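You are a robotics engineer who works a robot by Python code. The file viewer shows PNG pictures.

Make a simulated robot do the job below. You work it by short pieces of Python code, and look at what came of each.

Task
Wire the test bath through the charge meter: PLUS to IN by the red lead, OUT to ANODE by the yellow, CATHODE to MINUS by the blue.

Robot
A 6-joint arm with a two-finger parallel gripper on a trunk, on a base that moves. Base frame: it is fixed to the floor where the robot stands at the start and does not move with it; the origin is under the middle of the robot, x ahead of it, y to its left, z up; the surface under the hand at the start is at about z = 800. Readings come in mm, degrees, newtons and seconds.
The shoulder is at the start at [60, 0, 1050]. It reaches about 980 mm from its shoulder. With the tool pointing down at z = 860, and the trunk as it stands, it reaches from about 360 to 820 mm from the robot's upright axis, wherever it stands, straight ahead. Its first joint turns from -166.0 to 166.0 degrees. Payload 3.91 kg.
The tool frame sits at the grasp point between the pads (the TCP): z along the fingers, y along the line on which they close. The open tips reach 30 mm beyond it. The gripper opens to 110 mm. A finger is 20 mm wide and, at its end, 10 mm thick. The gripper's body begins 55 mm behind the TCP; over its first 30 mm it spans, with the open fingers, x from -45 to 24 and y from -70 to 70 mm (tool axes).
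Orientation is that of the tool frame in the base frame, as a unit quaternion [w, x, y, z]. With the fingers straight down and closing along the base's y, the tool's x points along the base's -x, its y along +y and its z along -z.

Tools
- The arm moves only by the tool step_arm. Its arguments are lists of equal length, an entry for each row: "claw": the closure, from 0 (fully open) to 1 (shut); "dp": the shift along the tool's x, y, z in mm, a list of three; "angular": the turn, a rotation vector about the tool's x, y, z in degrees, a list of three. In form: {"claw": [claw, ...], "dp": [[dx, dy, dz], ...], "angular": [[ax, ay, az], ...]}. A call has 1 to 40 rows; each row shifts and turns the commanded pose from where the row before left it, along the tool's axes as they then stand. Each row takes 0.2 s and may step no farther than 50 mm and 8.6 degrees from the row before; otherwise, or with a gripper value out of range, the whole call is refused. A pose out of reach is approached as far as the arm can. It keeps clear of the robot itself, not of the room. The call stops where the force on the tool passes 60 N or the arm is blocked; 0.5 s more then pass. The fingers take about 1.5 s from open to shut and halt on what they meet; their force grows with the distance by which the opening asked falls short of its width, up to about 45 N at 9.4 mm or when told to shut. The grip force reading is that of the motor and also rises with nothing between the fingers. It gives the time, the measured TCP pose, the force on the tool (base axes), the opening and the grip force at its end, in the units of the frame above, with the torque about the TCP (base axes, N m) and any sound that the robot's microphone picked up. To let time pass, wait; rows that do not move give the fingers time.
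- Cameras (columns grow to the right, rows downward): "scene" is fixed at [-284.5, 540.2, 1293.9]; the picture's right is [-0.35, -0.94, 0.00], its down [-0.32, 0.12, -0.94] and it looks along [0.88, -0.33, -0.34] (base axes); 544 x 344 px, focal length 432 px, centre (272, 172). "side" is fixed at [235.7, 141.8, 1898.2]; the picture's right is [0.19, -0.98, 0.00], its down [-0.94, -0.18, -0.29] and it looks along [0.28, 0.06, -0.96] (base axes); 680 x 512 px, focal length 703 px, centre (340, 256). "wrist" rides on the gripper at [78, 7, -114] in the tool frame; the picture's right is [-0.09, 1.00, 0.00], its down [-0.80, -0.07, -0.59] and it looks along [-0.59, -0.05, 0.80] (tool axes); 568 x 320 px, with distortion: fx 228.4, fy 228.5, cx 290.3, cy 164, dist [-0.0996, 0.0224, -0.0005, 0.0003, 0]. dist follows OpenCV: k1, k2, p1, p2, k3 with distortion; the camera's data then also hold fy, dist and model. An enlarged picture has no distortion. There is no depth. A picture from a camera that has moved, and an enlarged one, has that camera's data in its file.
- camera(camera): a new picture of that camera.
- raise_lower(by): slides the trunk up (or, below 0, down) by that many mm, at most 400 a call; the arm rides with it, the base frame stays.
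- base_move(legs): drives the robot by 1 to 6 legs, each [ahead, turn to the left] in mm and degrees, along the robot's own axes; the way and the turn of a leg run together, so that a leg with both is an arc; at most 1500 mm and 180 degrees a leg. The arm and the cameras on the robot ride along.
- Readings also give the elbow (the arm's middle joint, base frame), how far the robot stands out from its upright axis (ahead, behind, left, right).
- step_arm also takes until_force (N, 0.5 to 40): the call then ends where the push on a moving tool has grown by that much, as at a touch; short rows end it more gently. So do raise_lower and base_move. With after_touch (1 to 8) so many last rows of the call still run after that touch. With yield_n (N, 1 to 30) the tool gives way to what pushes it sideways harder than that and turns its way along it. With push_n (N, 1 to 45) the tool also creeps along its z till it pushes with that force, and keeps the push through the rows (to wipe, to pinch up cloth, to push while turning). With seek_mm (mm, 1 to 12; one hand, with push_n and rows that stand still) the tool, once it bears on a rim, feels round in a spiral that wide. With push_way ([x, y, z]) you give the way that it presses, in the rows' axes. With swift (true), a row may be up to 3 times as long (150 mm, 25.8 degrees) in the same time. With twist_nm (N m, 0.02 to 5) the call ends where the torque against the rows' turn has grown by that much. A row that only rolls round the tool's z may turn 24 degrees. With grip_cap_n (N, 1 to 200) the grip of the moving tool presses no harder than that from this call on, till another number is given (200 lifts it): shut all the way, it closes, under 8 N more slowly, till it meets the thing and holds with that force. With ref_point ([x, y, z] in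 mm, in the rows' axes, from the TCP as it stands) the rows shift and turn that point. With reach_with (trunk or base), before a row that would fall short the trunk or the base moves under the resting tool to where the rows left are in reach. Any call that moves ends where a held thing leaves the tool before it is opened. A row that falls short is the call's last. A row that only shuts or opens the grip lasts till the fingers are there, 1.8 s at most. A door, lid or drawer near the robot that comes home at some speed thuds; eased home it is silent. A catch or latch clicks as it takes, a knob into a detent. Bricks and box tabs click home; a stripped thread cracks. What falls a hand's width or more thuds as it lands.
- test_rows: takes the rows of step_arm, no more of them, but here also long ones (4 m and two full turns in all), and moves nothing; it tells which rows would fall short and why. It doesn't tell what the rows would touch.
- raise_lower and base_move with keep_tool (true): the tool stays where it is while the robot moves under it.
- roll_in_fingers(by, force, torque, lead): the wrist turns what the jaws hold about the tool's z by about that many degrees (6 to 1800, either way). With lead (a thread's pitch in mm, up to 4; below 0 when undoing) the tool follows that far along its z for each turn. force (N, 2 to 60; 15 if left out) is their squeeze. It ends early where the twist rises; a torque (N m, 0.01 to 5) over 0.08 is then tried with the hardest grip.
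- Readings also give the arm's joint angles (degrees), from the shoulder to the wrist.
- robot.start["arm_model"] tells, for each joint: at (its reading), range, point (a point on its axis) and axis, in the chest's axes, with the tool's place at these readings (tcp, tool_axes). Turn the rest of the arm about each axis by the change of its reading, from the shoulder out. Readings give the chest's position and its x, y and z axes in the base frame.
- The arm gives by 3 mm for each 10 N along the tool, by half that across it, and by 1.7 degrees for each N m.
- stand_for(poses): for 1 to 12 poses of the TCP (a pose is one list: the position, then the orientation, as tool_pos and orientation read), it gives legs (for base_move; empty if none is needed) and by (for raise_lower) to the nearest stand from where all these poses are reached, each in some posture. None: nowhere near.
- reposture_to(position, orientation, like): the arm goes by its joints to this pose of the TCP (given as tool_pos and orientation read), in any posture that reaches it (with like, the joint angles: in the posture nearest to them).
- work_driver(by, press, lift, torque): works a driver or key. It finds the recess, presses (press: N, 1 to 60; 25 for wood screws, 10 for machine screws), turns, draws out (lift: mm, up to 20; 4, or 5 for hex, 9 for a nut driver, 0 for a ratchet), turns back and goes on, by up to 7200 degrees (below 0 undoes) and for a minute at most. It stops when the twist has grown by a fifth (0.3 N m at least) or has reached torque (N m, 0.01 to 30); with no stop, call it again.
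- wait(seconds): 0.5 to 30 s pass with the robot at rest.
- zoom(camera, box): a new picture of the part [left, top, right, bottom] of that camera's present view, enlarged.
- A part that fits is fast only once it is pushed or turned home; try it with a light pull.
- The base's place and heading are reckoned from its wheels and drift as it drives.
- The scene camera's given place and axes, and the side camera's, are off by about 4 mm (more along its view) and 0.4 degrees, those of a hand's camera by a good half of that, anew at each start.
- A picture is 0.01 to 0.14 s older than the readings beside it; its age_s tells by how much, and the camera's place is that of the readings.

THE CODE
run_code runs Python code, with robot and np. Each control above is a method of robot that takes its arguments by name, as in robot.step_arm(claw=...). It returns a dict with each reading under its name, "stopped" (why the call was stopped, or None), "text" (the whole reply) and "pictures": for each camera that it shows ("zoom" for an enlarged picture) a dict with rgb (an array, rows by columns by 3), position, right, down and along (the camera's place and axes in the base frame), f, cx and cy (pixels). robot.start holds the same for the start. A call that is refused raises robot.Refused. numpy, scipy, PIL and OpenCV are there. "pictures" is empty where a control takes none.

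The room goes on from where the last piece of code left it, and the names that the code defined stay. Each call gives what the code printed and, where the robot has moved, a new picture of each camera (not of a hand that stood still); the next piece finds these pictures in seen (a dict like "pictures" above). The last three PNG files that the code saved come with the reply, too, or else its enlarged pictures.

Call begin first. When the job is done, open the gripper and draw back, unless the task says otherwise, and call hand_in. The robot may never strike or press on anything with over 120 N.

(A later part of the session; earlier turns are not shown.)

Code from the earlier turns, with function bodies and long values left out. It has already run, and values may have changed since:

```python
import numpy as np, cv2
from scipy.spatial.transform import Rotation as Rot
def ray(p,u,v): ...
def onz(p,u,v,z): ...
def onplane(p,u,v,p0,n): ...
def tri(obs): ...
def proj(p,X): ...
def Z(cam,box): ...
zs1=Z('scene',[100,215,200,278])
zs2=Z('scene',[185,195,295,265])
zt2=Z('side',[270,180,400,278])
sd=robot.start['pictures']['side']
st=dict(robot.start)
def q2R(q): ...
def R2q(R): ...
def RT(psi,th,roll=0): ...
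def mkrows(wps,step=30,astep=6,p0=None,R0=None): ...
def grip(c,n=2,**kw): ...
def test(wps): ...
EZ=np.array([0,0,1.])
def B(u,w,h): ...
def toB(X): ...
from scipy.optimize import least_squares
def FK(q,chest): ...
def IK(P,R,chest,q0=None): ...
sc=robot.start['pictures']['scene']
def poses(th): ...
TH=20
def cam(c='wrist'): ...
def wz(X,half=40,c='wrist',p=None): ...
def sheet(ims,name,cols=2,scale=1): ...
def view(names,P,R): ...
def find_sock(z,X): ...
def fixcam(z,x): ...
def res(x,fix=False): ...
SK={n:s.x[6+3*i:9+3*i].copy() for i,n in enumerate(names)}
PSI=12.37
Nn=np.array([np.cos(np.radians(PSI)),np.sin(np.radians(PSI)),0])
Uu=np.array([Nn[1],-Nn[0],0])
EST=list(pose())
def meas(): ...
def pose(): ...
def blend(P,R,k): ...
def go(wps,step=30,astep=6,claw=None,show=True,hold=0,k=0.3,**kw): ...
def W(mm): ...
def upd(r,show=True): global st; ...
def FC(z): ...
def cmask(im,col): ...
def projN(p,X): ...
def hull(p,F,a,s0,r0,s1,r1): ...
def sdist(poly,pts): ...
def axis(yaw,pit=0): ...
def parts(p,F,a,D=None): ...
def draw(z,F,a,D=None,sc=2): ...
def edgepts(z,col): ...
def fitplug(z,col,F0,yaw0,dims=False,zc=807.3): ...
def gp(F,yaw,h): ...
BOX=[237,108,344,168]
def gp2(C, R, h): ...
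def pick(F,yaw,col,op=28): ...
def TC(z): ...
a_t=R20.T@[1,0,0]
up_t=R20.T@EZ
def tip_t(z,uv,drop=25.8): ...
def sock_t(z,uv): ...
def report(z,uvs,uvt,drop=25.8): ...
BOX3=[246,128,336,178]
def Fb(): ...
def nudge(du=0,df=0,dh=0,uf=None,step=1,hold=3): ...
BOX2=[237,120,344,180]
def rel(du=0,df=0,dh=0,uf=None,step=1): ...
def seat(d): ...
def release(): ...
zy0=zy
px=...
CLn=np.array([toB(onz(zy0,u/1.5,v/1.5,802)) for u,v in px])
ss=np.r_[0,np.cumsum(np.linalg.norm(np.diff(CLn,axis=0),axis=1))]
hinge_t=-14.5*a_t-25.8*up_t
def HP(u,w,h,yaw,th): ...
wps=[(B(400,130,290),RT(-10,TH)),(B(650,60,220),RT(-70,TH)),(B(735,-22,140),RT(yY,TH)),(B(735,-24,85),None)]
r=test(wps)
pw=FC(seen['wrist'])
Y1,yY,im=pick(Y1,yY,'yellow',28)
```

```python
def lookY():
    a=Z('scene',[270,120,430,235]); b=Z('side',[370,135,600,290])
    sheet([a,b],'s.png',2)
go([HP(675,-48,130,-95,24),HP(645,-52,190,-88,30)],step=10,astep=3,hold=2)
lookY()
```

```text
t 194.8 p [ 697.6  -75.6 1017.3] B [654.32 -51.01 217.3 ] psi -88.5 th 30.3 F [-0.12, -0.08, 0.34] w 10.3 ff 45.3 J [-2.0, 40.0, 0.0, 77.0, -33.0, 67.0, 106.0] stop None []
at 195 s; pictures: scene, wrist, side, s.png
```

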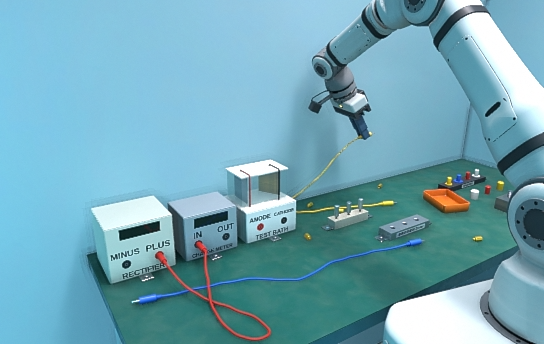

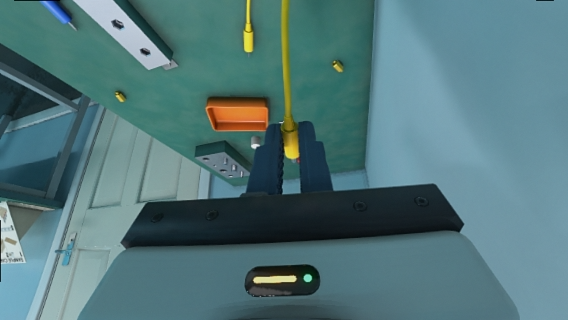

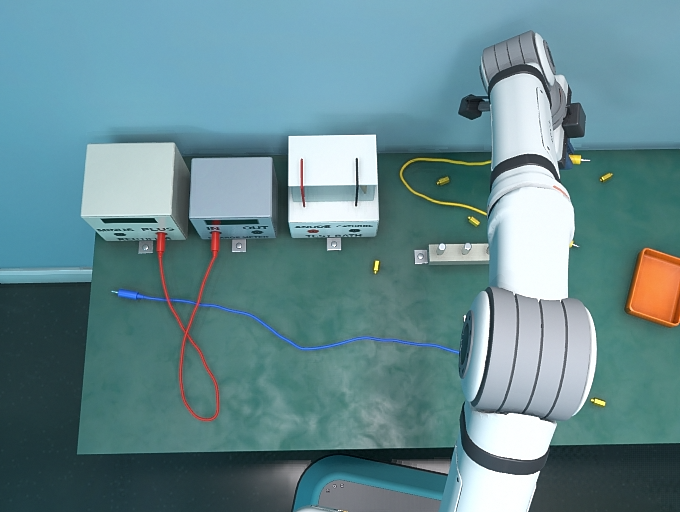

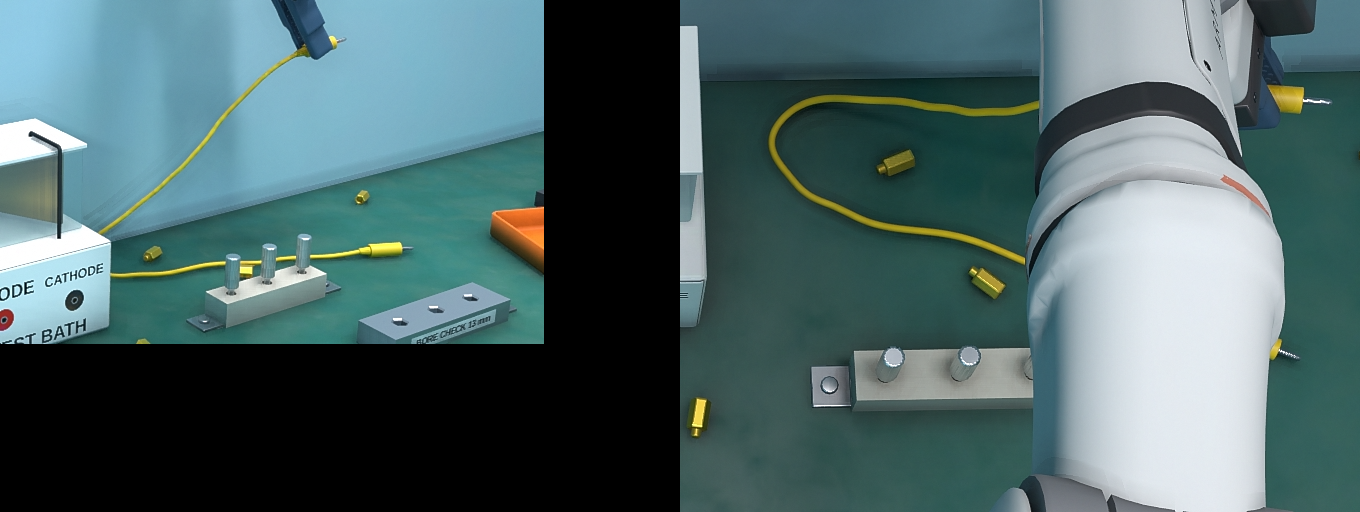

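```python
def chk(L,ch):
    q=np.array(st['joint angles'])
    for a in L:
        P,R=HP(*a); q,e=IK(P,R,np.array([0.5,-0.4,ch]),q); print(ch,a,q.round(0),round(e,1))
chk([(590,-55,260,-80,38),(555,-58,320,-72,44),(550,-60,380,-66,48),(570,-55,450,-60,50)],1050)
chk([(570,-55,450,-60,50),(610,-42,520,-55,52),(670,-15,585,-45,55),(700,0,640,-35,58),(700,20,700,-25,60),(500,150,700,0,60)],1150)
go([HP(590,-55,260,-80,38),HP(555,-58,315,-72,44)],step=8,astep=3,hold=2)
lookY()
```

```text
1050 (590, -55, 260, -80, 38) [-10.  35.   0.  78. -40.  72. 104.] 0.0
1050 (555, -58, 320, -72, 44) [-15.  31.   0.  77. -46.  75. 101.] 0.0
1050 (550, -60, 380, -66, 48) [-17.  27.   0.  75. -49.  76.  94.] 0.0
1050 (570, -55, 450, -60, 50) [-15.  23.   0.  72. -50.  75.  84.] 0.0
1150 (570, -55, 450, -60, 50) [-15.  25.   0.  85. -54.  66.  96.] 0.0
1150 (610, -42, 520, -55, 52) [-11.  19.   0.  83. -53.  64.  85.] 0.0
1150 (670, -15, 585, -45, 55) [ -3.  11.   0.  85. -50.  52.  68.] 0.0
1150 (700, 0, 640, -35, 58) [  4.   6.   0.  84. -40.  43.  50.] 0.0
1150 (700, 20, 700, -25, 60) [  8.   2.   0.  81. -23.  41.  27.] 0.0
1150 (500, 150, 700, 0, 60) [ -8. -24.   0. 104. -11.  41.  12.] 0.0
t 199.7 p [ 683.7   20.2 1143.5] B [557.76 -57.96 343.5 ] psi -72.1 th 44.1 F [0.11, 0.2, 0.01] w 10.3 ff 44.9 J [-15.0, 31.0, 0.0, 78.0, -46.0, 75.0, 101.0] stop None []
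at 200 s; pictures: scene, wrist, side, s.png
```

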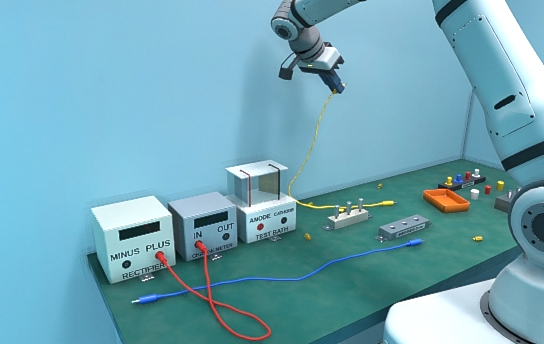

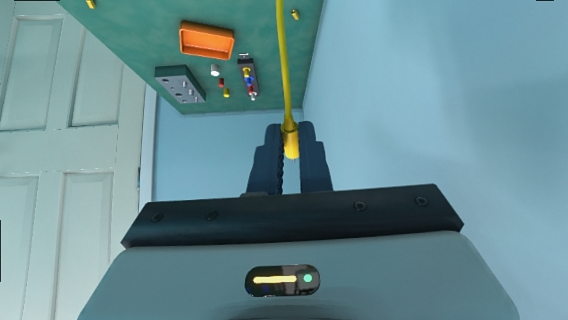

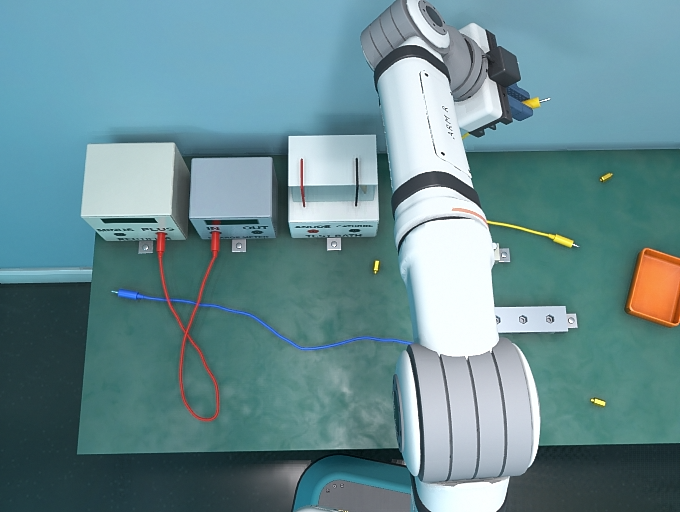

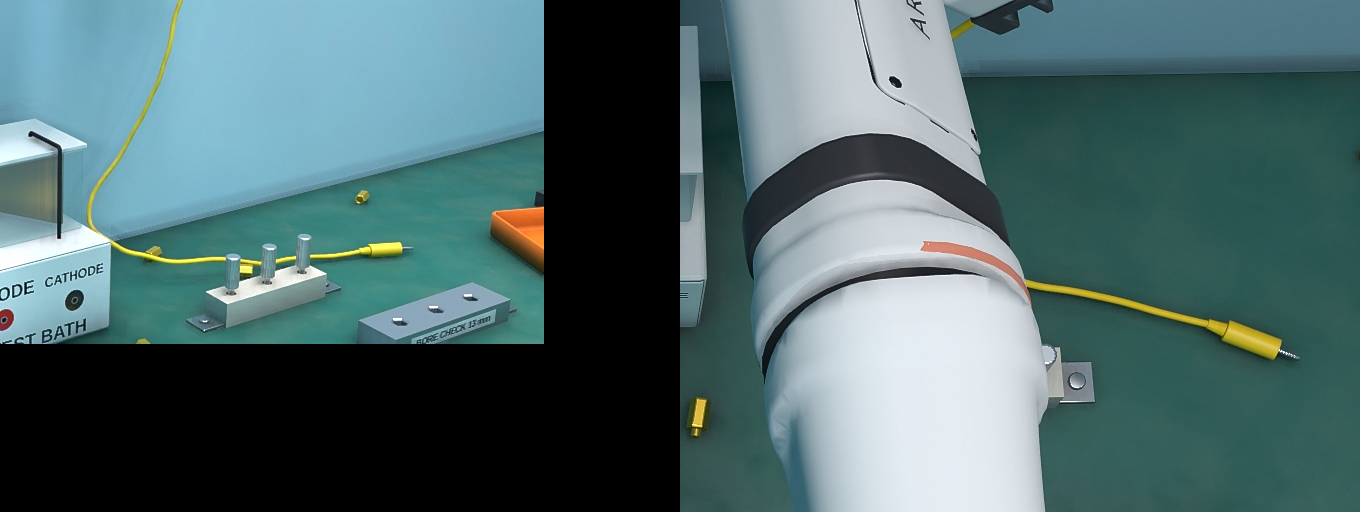

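```python
for i in range(2):
    upd(robot.raise_lower(by=50))
EST[0],EST[1]=meas()
a=Z('scene',[280,160,400,235])
go([HP(580,-55,470,-62,50)],step=8,astep=3,hold=2)
b=Z('scene',[280,160,400,235]); c=Z('scene',[240,20,480,235])
sheet([a,b,c],'s.png',2)
```

```text
t 202.1 p [ 683.8   20.7 1194.5] B [557.3  -58.16 394.5 ] psi -72.3 th 44.2 F [0.9, -0.1, 0.2] w 10.3 ff 44.6 J [-15.0, 31.0, 0.0, 78.0, -46.0, 75.0, 101.0] stop None []
t 203.3 p [ 683.    20.  1243.1] B [557.81 -57.23 443.1 ] psi -72.3 th 44.2 F [0.0, 0.6, 0.7] w 10.3 ff 45.2 J [-15.0, 31.0, 0.0, 78.0, -46.0, 75.0, 101.0] stop None []
t 205.6 p [ 686.8   -0.7 1300.3] B [578.84 -56.51 500.3 ] psi -61.8 th 49.9 F [0.49, -0.32, -0.3] w 10.3 ff 45.2 J [-14.0, 25.0, 0.0, 81.0, -52.0, 69.0, 93.0] stop None []
at 206 s; pictures: scene, wrist, side, s.png
```

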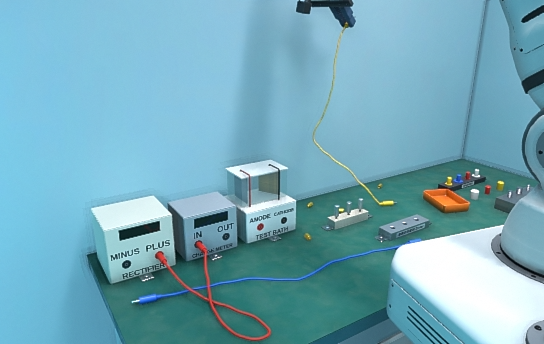

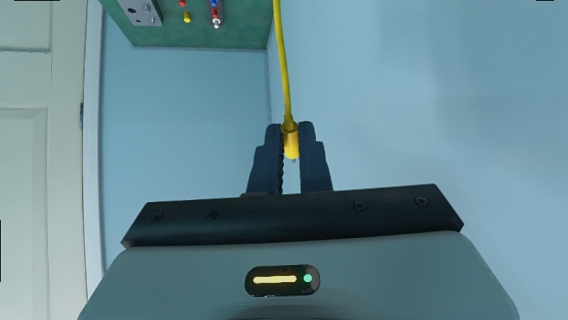

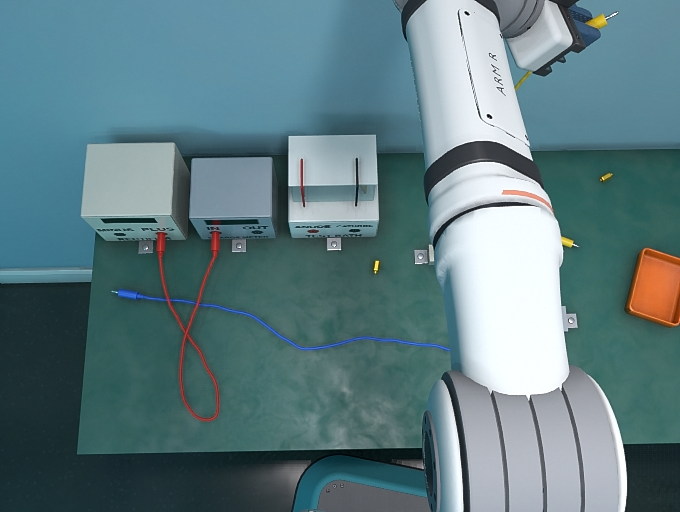

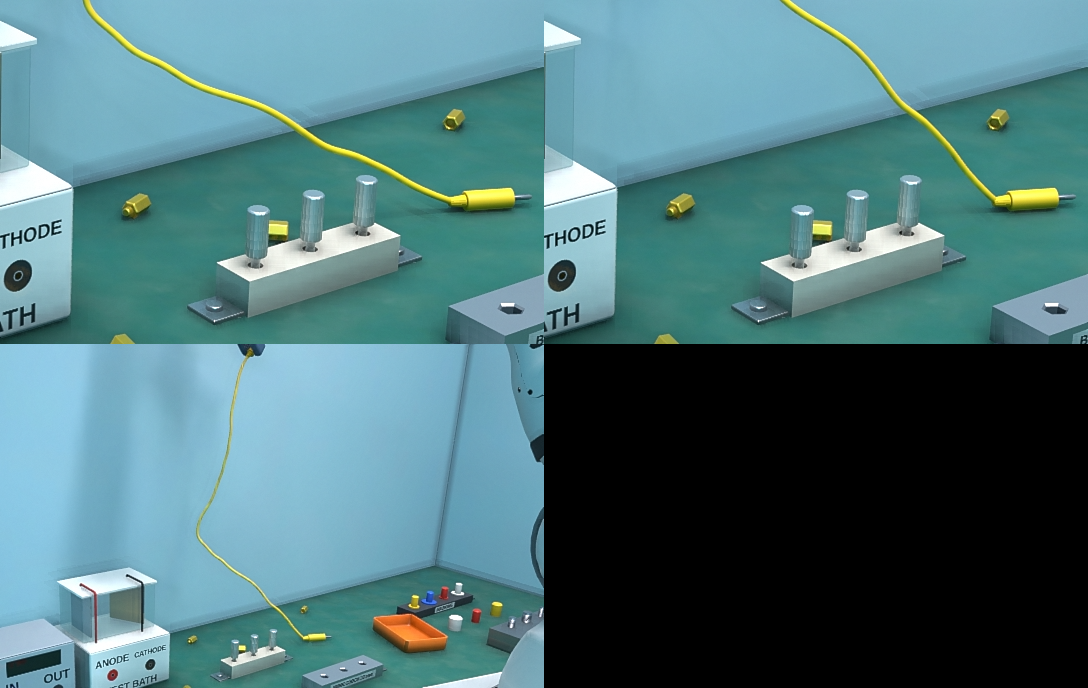

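```python
go([HP(660,-15,495,-50,52),HP(715,10,520,-40,56)],step=10,astep=3,hold=2)
a=Z('scene',[280,90,460,235])
go([HP(718,12,600,-35,58)],step=5,astep=3,hold=2)
b=Z('scene',[280,90,460,235])
go([HP(718,14,690,-28,60)],step=6,astep=3,hold=2)
c=Z('scene',[280,90,460,235])
sheet([a,b,c],'s.png',3)
```

```text
t 210.2 p [ 647.8 -145.4 1350.2] B [711.83  12.58 550.2 ] psi -40.0 th 56.2 F [-0.1, -0.11, -0.2] w 10.3 ff 45.3 J [4.0, 8.0, 0.0, 99.0, -56.0, 36.0, 72.0] stop None []
t 214.0 p [ 647.9 -149.1 1430.2] B [715.47  13.28 630.2 ] psi -34.8 th 58.0 F [-0.02, 0.34, -0.34] w 10.3 ff 45.2 J [6.0, 5.0, 0.0, 91.0, -42.0, 37.0, 52.0] stop None []
t 217.6 p [ 642.9 -147.8 1519.3] B [713.12  17.88 719.3 ] psi -28.1 th 60.1 F [-0.15, 0.23, 0.17] w 10.3 ff 44.5 J [9.0, 4.0, 0.0, 80.0, -26.0, 41.0, 31.0] stop None []
at 218 s; pictures: scene, wrist, side, s.png
```

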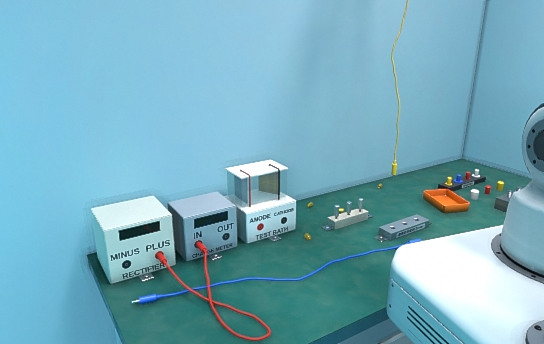

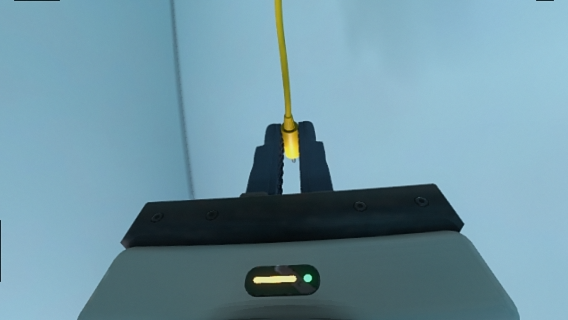

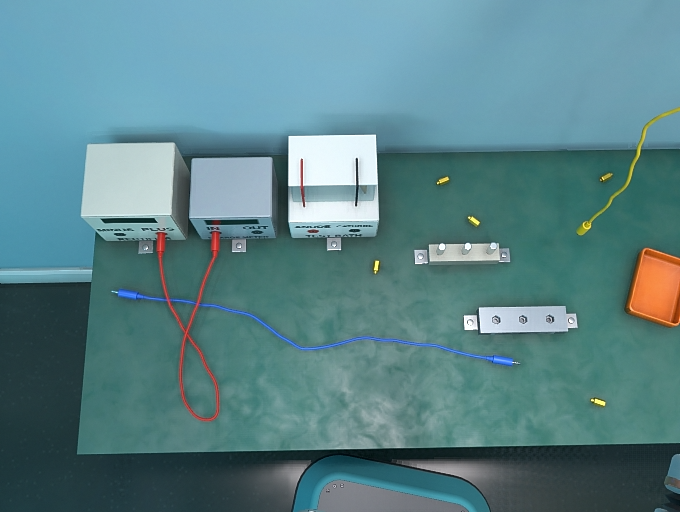

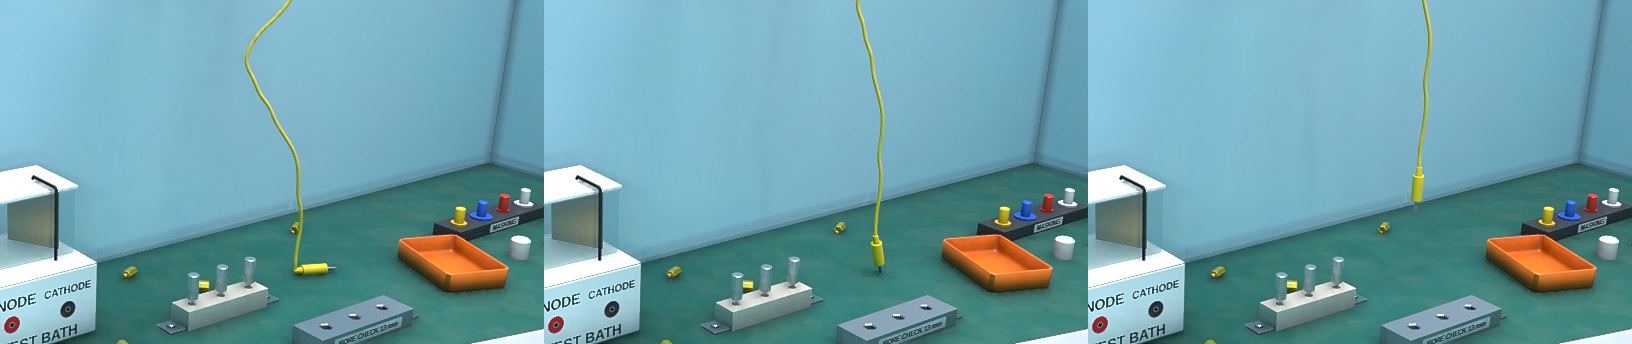

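```python
def smooth(P,Q,n):
    p,R=pose(); rv=Rot.from_matrix(R.T@Q).as_rotvec()
    t=np.arange(1,n+1)/n; s_=t-np.sin(2*np.pi*t)/(2*np.pi)
    return [(p+(P-p)*k,R@Rot.from_rotvec(rv*k).as_matrix()) for k in s_]
chk([(500,90,700,-5,55),(310,115,690,15,50)],1150)
chk([(310,140,550,15,45),(305,220,460,20,35),(290,290,340,25,25),(250,230,270,20,20)],900)
wps=smooth(*HP(310,115,695,15,50),38)
dp,an=mkrows(wps,50,8); r=robot.test_rows(claw=[1]*len(dp),dp=dp,angular=an); print(r['text'])
if 'every row' in r['text']:
    go(wps,step=50,astep=8,hold=2); upd(robot.wait(seconds=2))
```

```text
1150 (500, 90, 700, -5, 55) [-12. -13.   0.  94. -18.  47.  22.] 0.0
1150 (310, 115, 690, 15, 50) [-37. -12.   0.  92. -20.  54.  27.] 0.0
900 (310, 140, 550, 15, 45) [-38.  -5.   0.  64. -16.  79.  20.] 0.0
900 (305, 220, 460, 20, 35) [-41. -16.   0.  86. -12.  77.  20.] 0.0
900 (290, 290, 340, 25, 25) [-48. -24.   0. 109. -10.  72.  24.] 0.0
900 (250, 230, 270, 20, 20) [-47. -12.   0. 109. -10.  65.  30.] 0.0
every row is in reach
t 226.6 p [ 463.   225.6 1524.5] B [309.85 113.62 724.5 ] psi 14.9 th 50.0 F [-0.09, 0.02, -0.36] w 10.3 ff 45.1 J [-36.0, -12.0, 0.0, 91.0, -20.0, 55.0, 26.0] stop None []
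t 228.7 p [ 463.   225.6 1524.6] B [309.85 113.62 724.6 ] psi 14.9 th 50.0 F [-0.01, 0.03, -0.12] w 10.3 ff 44.9 J [-36.0, -12.0, 0.0, 91.0, -20.0, 55.0, 26.0] stop None []
at 229 s; pictures: scene, wrist, side
```

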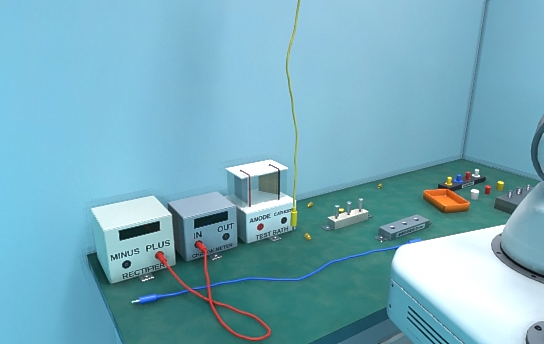

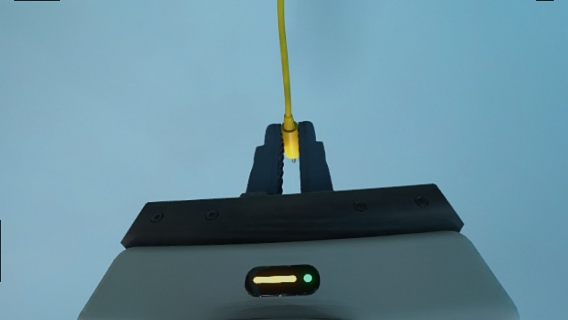

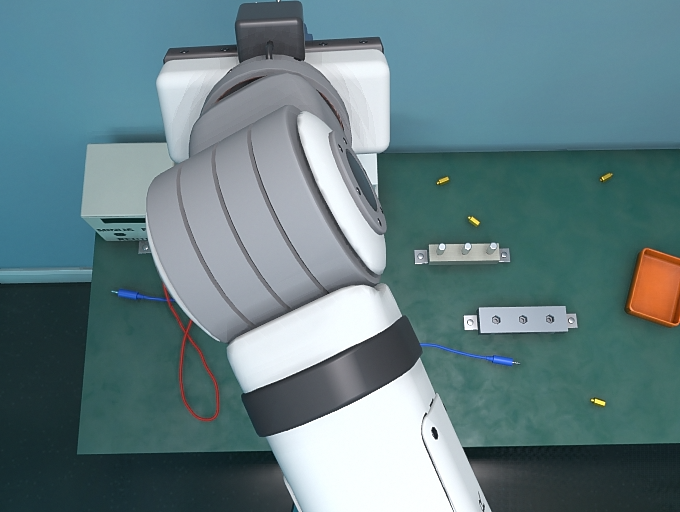

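```python
a=Z('scene',[240,190,350,260])
m=cmask(a['rgb'],'yellow'); 
print([toB(onz(sc,293,234,800+h)).round(0) for h in (80,88,96)])
upd(robot.raise_lower(by=-70)); EST[0],EST[1]=meas()
b=Z('scene',[240,210,350,280])
sheet([a,b],'s.png',2)
```

```text
[array([296., 150.,  80.]), array([287., 162.,  88.]), array([279., 174.,  96.])]
t 232.2 p [ 463.2  225.6 1454.8] B [309.9  113.42 654.8 ] psi 14.9 th 50.0 F [-0.1, -0.9, -1.1] w 10.3 ff 44.8 J [-36.0, -12.0, 0.0, 91.0, -20.0, 55.0, 26.0] stop None []
at 232 s; pictures: scene, wrist, side, s.png
```

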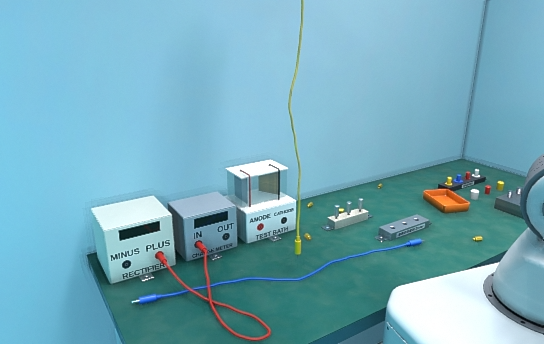

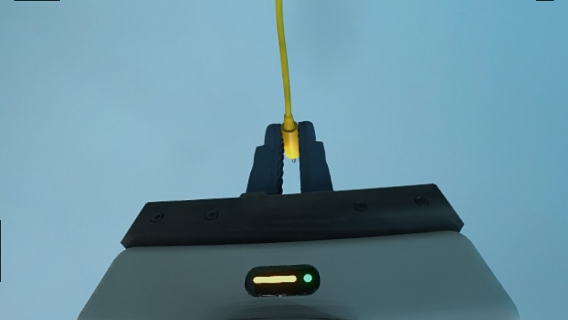

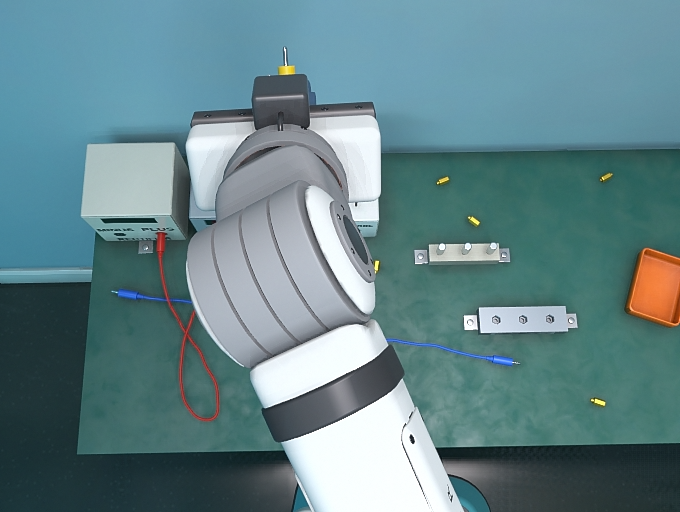

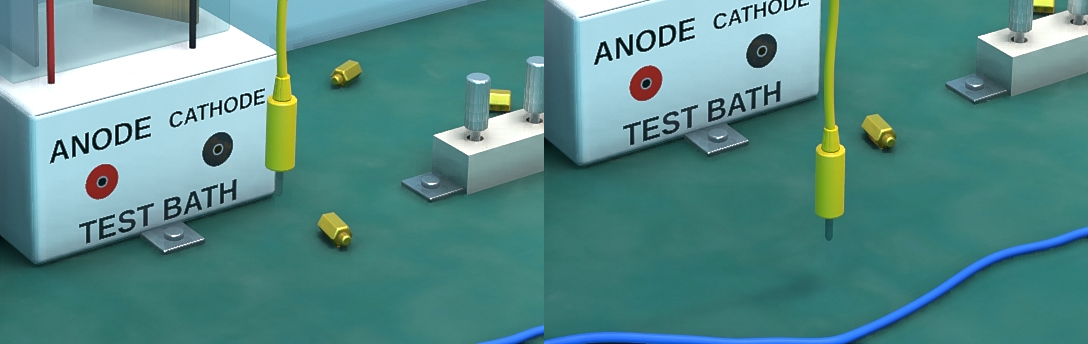

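```python
# correct the scene camera by the known sockets
pts=[(zs1,144.5,269.5,'MINUS'),(zs1,322.5,219.5,'PLUS'),(zs2,67.5,242.5,'IN'),(zs2,203.5,204.5,'OUT'),(zs2,372,157,'ANODE'),(zs2,488,124.5,'CATHODE')]
SX=least_squares(lambda x:np.r_[np.concatenate([(proj(fixcam(z,x),SK[n])-[u,v])/1.5 for z,u,v,n in pts]),x[:3]/4,x[3:]/0.4],np.zeros(6)).x; print(SX)
def FS(z): return fixcam(z,SX)
for h in (18,23,28): print(toB(onz(FS(b),285,241,800+h)))
tp=toB(onz(FS(b),285,241,823))
p,R=pose(); P=p+Uu*(300-tp[0])-Nn*(75-tp[1])
go(smooth(P,R,12),step=50,hold=2); upd(robot.wait(seconds=2))
a=Z('scene',[230,210,340,280])
p,R=pose(); go([(p-EZ*24,None),(p-EZ*30-Nn*25,None),(p-EZ*50-Nn*55,None),(p-EZ*85-Nn*80,None)],step=5,hold=2)
b=Z('scene',[230,210,340,280]); sheet([a,b],'s.png',2)
```

```text
[-0.23 -1.11  0.69  0.34 -0.19 -0.27]
[315.07 137.51  18.  ]
[310.12 144.2   23.  ]
[305.16 150.89  28.  ]
t 236.5 p [ 527.9  250.4 1454.1] B [299.53  44.91 654.1 ] psi 15.3 th 49.9 F [-0.2, -0.22, -0.25] w 10.3 ff 45.2 J [-34.0, -2.0, 0.0, 82.0, -17.0, 53.0, 22.0] stop None []
t 238.6 p [ 527.8  250.4 1454.1] B [299.51  45.01 654.1 ] psi 15.3 th 49.9 F [-0.01, 0.12, -0.13] w 10.3 ff 44.6 J [-34.0, -2.0, 0.0, 82.0, -17.0, 53.0, 22.0] stop None []
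t 244.8 p [ 448.7  233.5 1369.7] B [299.07 125.89 569.7 ] psi 15.3 th 50.0 F [-0.02, 0.19, -0.62] w 10.3 ff 44.7 J [-39.0, -15.0, 0.0, 107.0, -26.0, 44.0, 36.0] stop None []
at 245 s; pictures: scene, wrist, side, s.png
```

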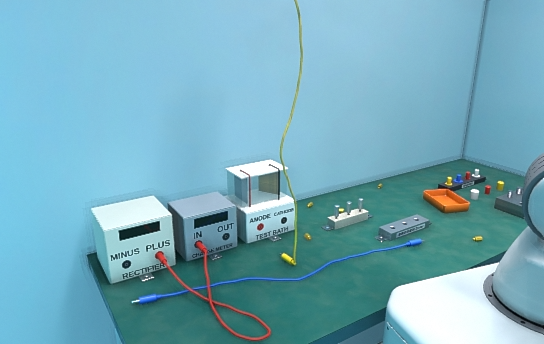

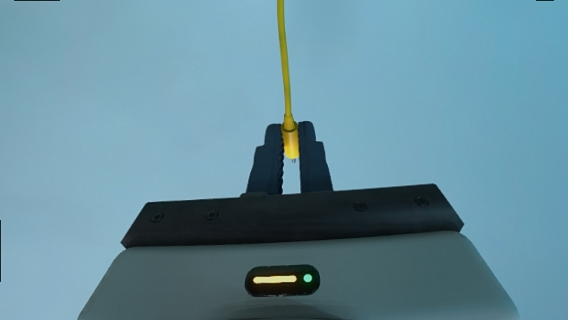

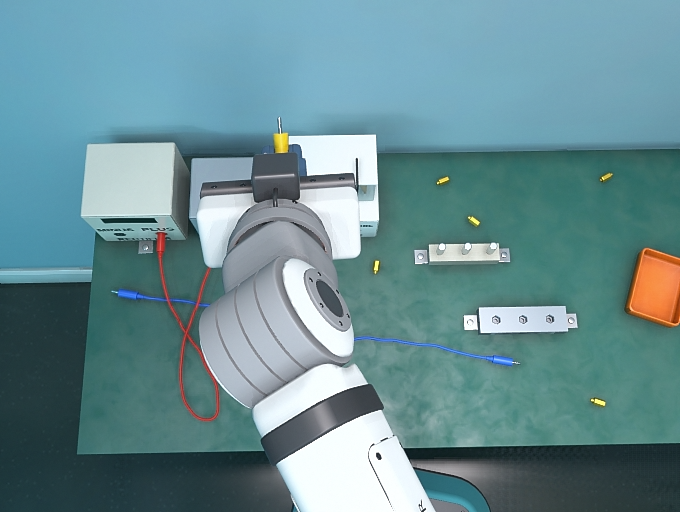

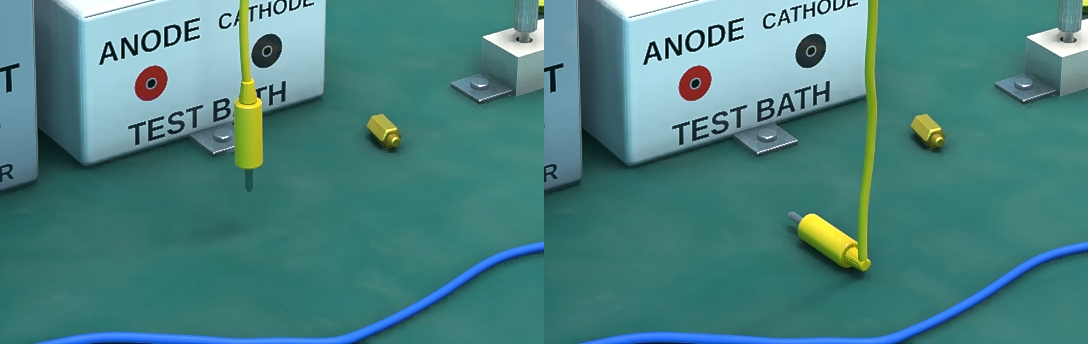

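```python
go([HP(325,200,520,18,42)],step=10,astep=3)
upd(robot.raise_lower(by=-70)); EST[0],EST[1]=meas()
wps=[HP(345,280,450,22,32)]
r=test(wps)
if 'every row' in r['text']:
    go(wps,step=10,astep=3)
    upd(robot.raise_lower(by=-110)); EST[0],EST[1]=meas()
```

```text
t 248.0 p [ 385.9  193.  1350.4] B [325.18 195.91 550.4 ] psi 17.9 th 41.7 F [0.4, 0.0, -1.3] w 10.3 ff 45.3 J [-38.0, -23.0, 0.0, 113.0, -17.0, 52.0, 26.0] stop None []
t 249.4 p [ 384.7  193.8 1279.2] B [324.14 196.91 479.2 ] psi 17.9 th 41.7 F [0.1, -0.7, 0.4] w 10.3 ff 45.6 J [-38.0, -23.0, 0.0, 113.0, -17.0, 52.0, 26.0] stop None []
every row is in reach
t 251.5 p [ 316.2  158.6 1277.5] B [343.85 271.36 477.5 ] psi 22.2 th 32.2 F [0.2, 0.6, -0.8] w 10.3 ff 44.9 J [-37.0, -30.0, 0.0, 114.0, -9.0, 65.0, 16.0] stop None []
t 253.4 p [ 317.1  158.8 1169.8] B [343.85 270.44 369.8 ] psi 22.0 th 32.2 F [-0.5, -0.1, 0.4] w 10.3 ff 45.0 J [-37.0, -30.0, 0.0, 114.0, -9.0, 65.0, 16.0] stop None []
at 253 s; pictures: scene, wrist, side
```

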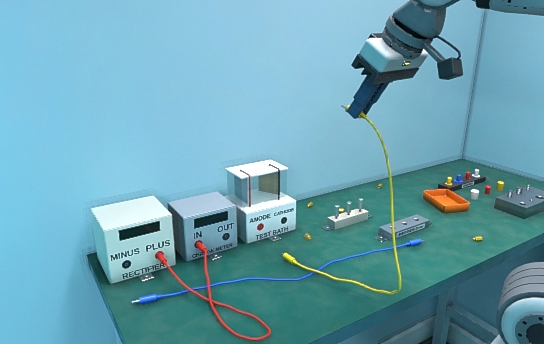

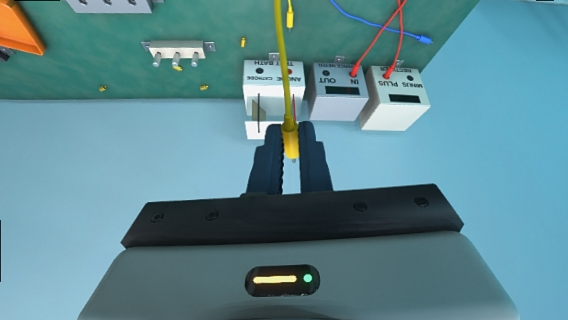

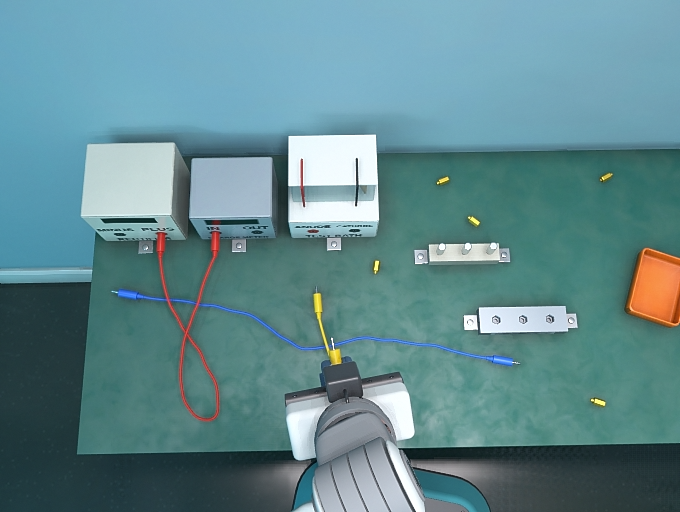

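```python
go([HP(290,210,270,18,25),HP(235,140,160,PSI,20),(B(218,85,75),RT(PSI,TH)),(B(218,58,62),None)],step=12,astep=3,hold=3)
zc=Z('wrist',BOX2); sheet([zc],'s.png',1,2)
```

```text
t 262.3 p [496.8 328.  859.5] B [217.07  58.66  59.5 ] psi 12.5 th 20.0 F [0.24, -0.16, 0.15] w 10.3 ff 45.3 J [-40.0, 20.0, 0.0, 110.0, -17.0, 33.0, 41.0] stop None []
at 262 s; pictures: scene, wrist, side, s.png
```

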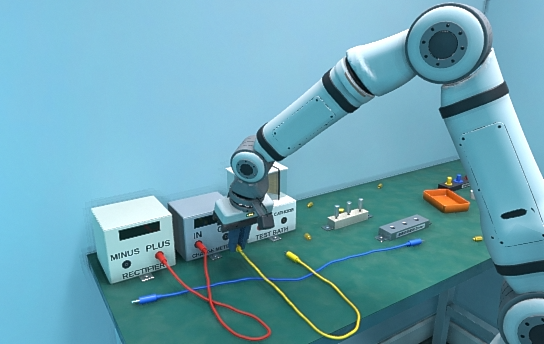

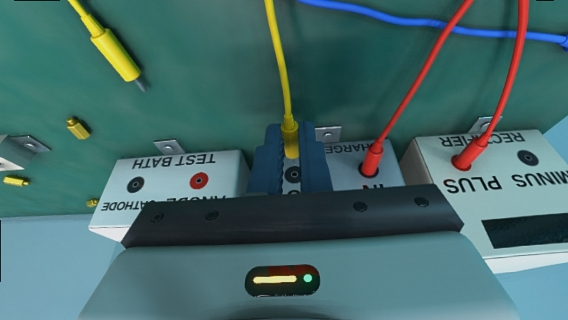

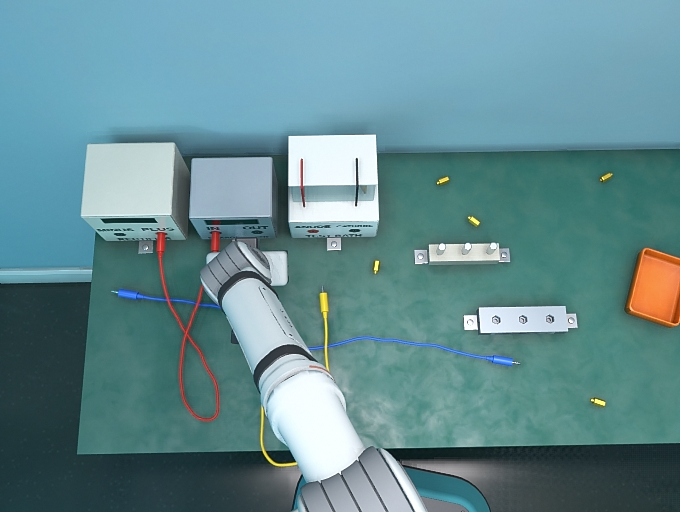

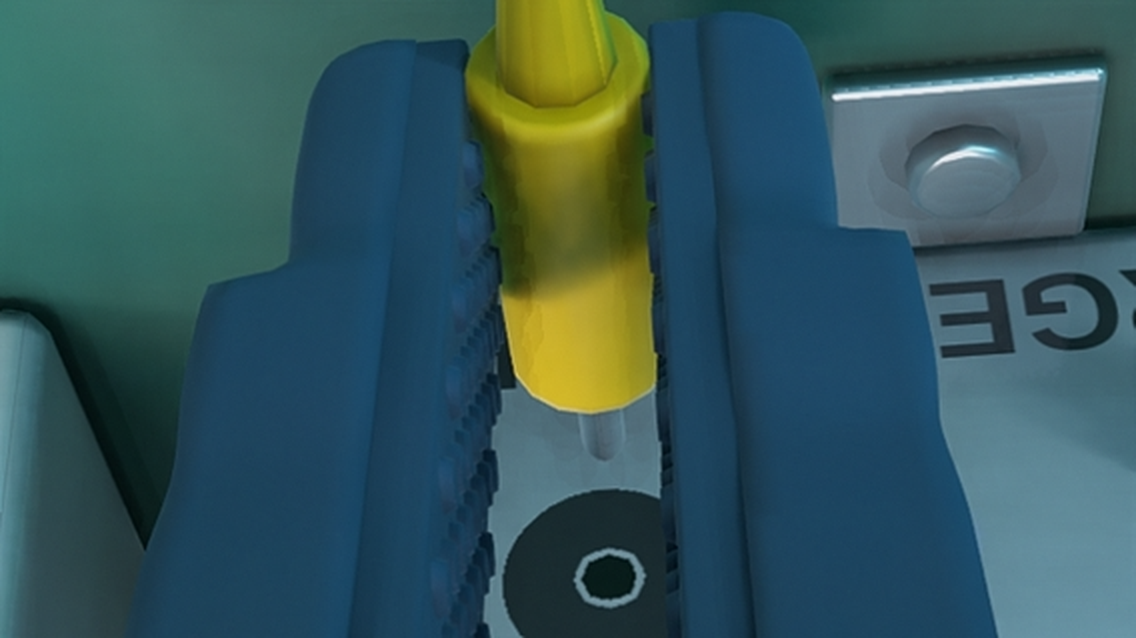

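```python
d=report(zc,(305,289),(301,220.8),drop=25.3)
p,R=pose(); go([(p+Uu*(d@Uu)+EZ*d[2]+Nn*(d@Nn-5),RT(PSI,TH))],step=4,hold=3)
zc=Z('wrist',BOX3); sheet([zc],'s.png',1,2)
```

```text
socket B [218.24  -0.    37.84] ball B [217.69  17.8   35.96] need du 0.55 dfwd 17.80 dh 1.88
t 263.8 p [508.6 329.8 861.7] B [217.84  46.75  61.7 ] psi 12.5 th 20.0 F [0.07, -0.21, -0.15] w 10.3 ff 44.5 J [-40.0, 22.0, 0.0, 107.0, -16.0, 34.0, 39.0] stop None []
at 264 s; pictures: scene, wrist, side, s.png
```

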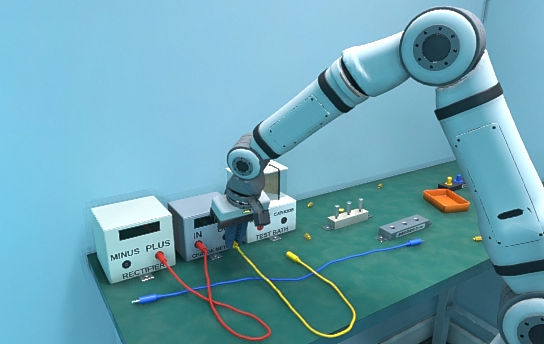

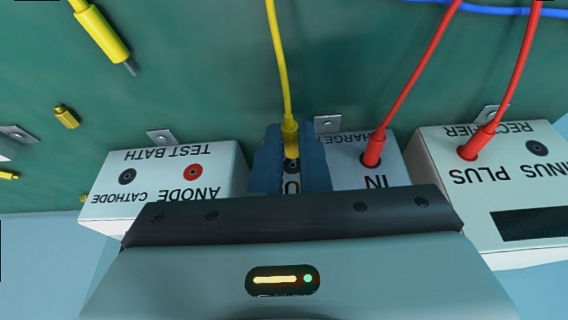

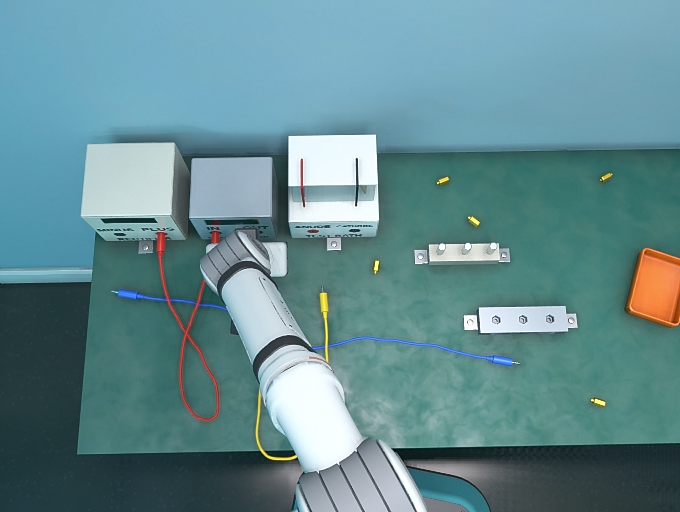

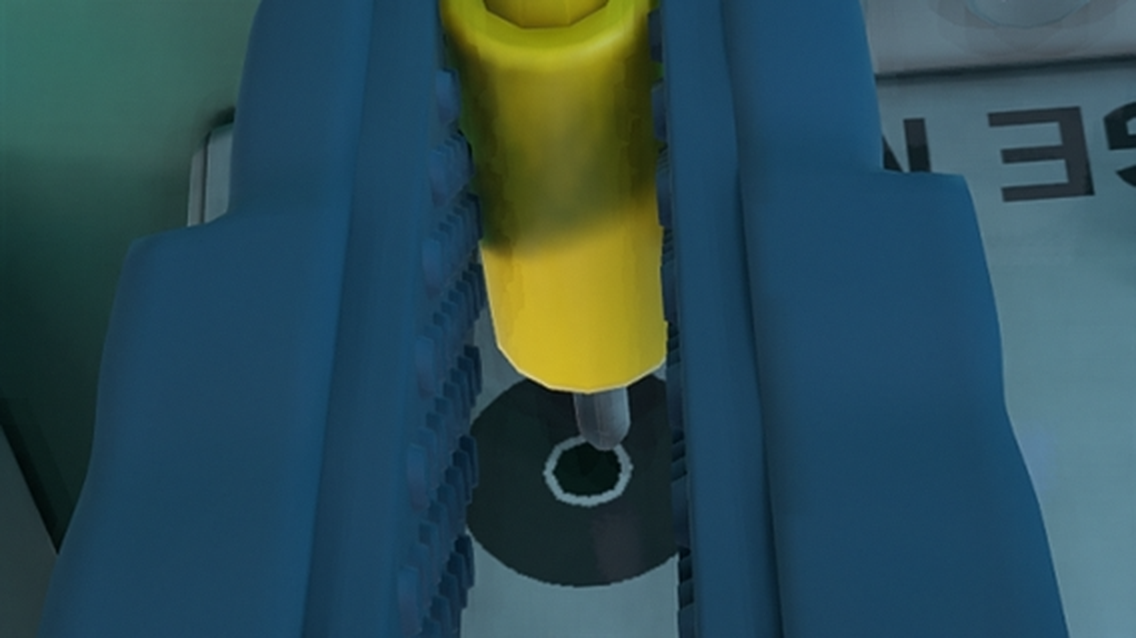

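```python
def seat(d,extra=0):
    rel(du=d@Uu,dh=d[2])
    za=Z('wrist',BOX3)
    stp=rel(df=d@Nn+5,uf=7)
    if toB(meas()[0])[1]>35.5+extra: print('not in'); return False,za
    for i in range(12):
        f=Fb()
        rel(df=2.0 if f[1]>-12 else 1.3,du=np.clip(f[0]*0.1,-.4,.4)*(abs(f[0])>1.5),dh=np.clip(f[2]*0.12,-.4,.4)*(abs(f[2])>1.5))
        if Fb()[1]<-19: break
    w0=toB(meas()[0])[1]
    if w0>27+extra: print('short'); return False,za
    print('pull')
    for i in range(10):
        f=Fb()[1]; rel(df=-2.0 if f<-8 else -1.0 if f<-2 else -0.6)
        if Fb()[1]>2.5: break
    print('moved under pull',toB(meas()[0])[1]-w0)
    rel(df=2.0)
    return True,za
d=report(zc,(294.3,235.5),(301.7,213),drop=25.3)
ok,za=seat(d,3.5)
zb=Z('wrist',BOX3); sheet([za,zb],'s.png',2)
```

```text
socket B [219.35  -0.    37.28] ball B [218.     5.48  37.41] need du 1.35 dfwd 5.48 dh -0.14
meas [218.58  45.28  60.9 ] F(u,fwd,h) [-0.4  -0.02 -0.26] w 10.3  []
meas [219.45  36.15  61.4 ] F(u,fwd,h) [-1.22 -4.83 -1.09] w 10.3  []
meas [218.64  33.31  62.1 ] F(u,fwd,h) [-2.05 -4.12 -1.24] w 10.3  []
meas [218.53  32.88  62.2 ] F(u,fwd,h) [-0.57 -5.51 -0.88] w 10.3  []
meas [219.29  34.07  61.7 ] F(u,fwd,h) [ 0.35 -9.11  0.62] w 10.3  []
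meas [219.33  32.03  61.3 ] F(u,fwd,h) [  0.66 -11.73   1.27] w 10.3  []
meas [220.77  28.25  61.9 ] F(u,fwd,h) [-0.39 -9.04  0.96] w 10.3  ['heard: snap']
meas [218.56  27.15  62.5 ] F(u,fwd,h) [  1.15 -10.81   0.83] w 10.3  []
meas [218.6   26.96  62.7 ] F(u,fwd,h) [ -0.7  -14.88  -0.83] w 10.3  []
meas [218.62  26.86  62.8 ] F(u,fwd,h) [ -0.35 -18.65  -0.81] w 10.3  []
meas [218.57  26.64  62.9 ] F(u,fwd,h) [  1.65 -21.99  -0.64] w 10.3  []
pull
meas [218.55  26.74  62.7 ] F(u,fwd,h) [  0.5  -18.16   0.82] w 10.3  []
meas [218.7   26.98  62.5 ] F(u,fwd,h) [ -0.85 -11.06   0.72] w 10.3  []
meas [218.7   26.98  62.5 ] F(u,fwd,h) [-1.81 -7.65 -1.29] w 10.3  []
meas [218.68  27.07  62.4 ] F(u,fwd,h) [-0.09 -5.79  0.98] w 10.3  []
meas [218.75  27.19  62.3 ] F(u,fwd,h) [-1.22 -2.61  0.93] w 10.3  []
meas [218.63  27.27  62.2 ] F(u,fwd,h) [ 0.53 -0.    0.91] w 10.3  []
meas [218.73  27.29  62.2 ] F(u,fwd,h) [ 0.04 -0.25  0.43] w 10.3  []
meas [218.71  27.39  62.1 ] F(u,fwd,h) [-0.3   3.18  0.01] w 10.3  []
moved under pull 0.7480163797259891
meas [218.75  27.19  62.3 ] F(u,fwd,h) [-1.56 -2.16 -1.15] w 10.3  []
at 287 s; pictures: scene, wrist, side, s.png
```

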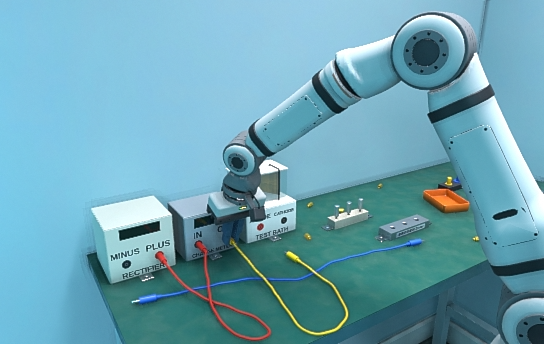

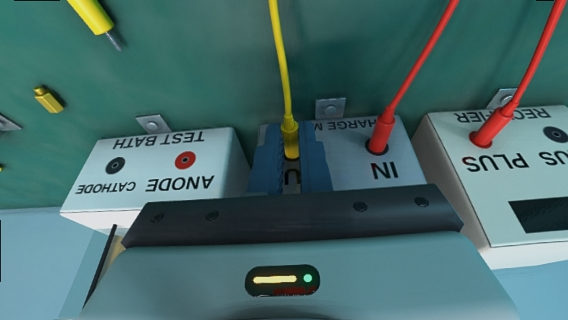

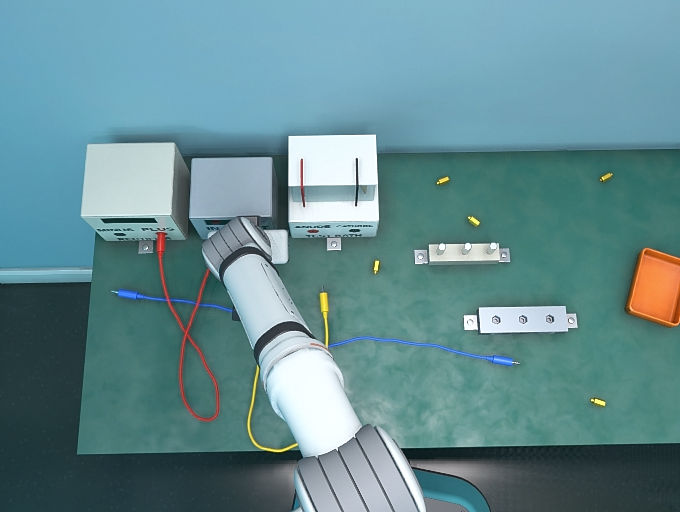

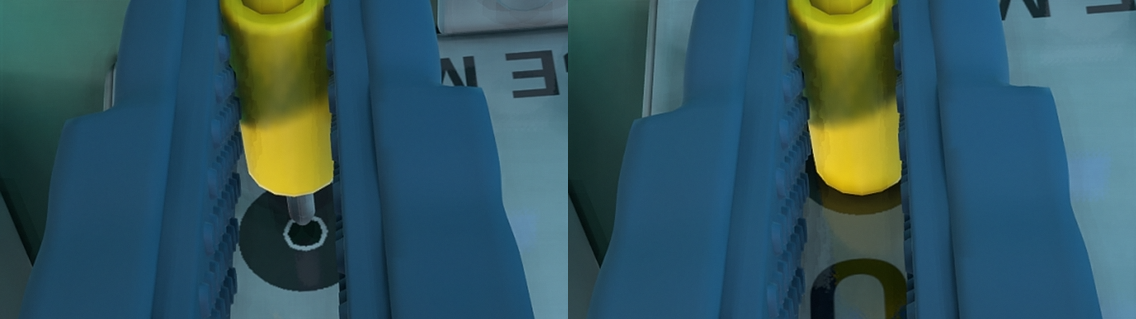

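```python
release()
za=wz(SK['OUT']-Nn*15,30)
Y2=onz(sd,323.5,293,807)-Nn*4; print(toB(Y2))
go([(gp(Y2,15,120),RT(15,TH)),(gp(Y2,15,70),None)],step=15,hold=2)
z=wz(Y2-axis(15)*15,45); Y2,yY2,im=fitplug(z,'yellow',Y2,15,zc=807)
sheet([za,cv2.resize(im,None,fx=.5,fy=.5)],'s.png',2)
```

```text
t 287.5 p [529.3 331.9 860.4] B [220.23  26.08  60.4 ] psi 12.6 th 19.8 F [-0.67, 0.13, -0.19] w 27.5 ff 0.1 J [-38.0, 24.0, 0.0, 104.0, -15.0, 35.0, 37.0] stop None []
t 290.2 p [499.3 326.3 930.5] B [219.27  56.59 130.5 ] psi 12.6 th 19.8 F [0.15, -0.1, 0.22] w 27.5 ff 0.1 J [-40.0, 16.0, 0.0, 104.0, -13.0, 43.0, 36.0] stop None []
[322.51  93.6    7.  ]
t 293.3 p [458.7 209.6 870.5] B [324.56 121.24  70.5 ] psi 15.1 th 20.0 F [-0.25, -0.05, -0.34] w 27.5 ff 0.1 J [-30.0, 8.0, 0.0, 126.0, -10.0, 27.0, 23.0] stop None []
plug front [481.72 218.37 807.  ] B [320.92  96.88   7.  ] yaw 16.9 [] n 357 rms 0.27
at 293 s; pictures: scene, wrist, side, s.png
```

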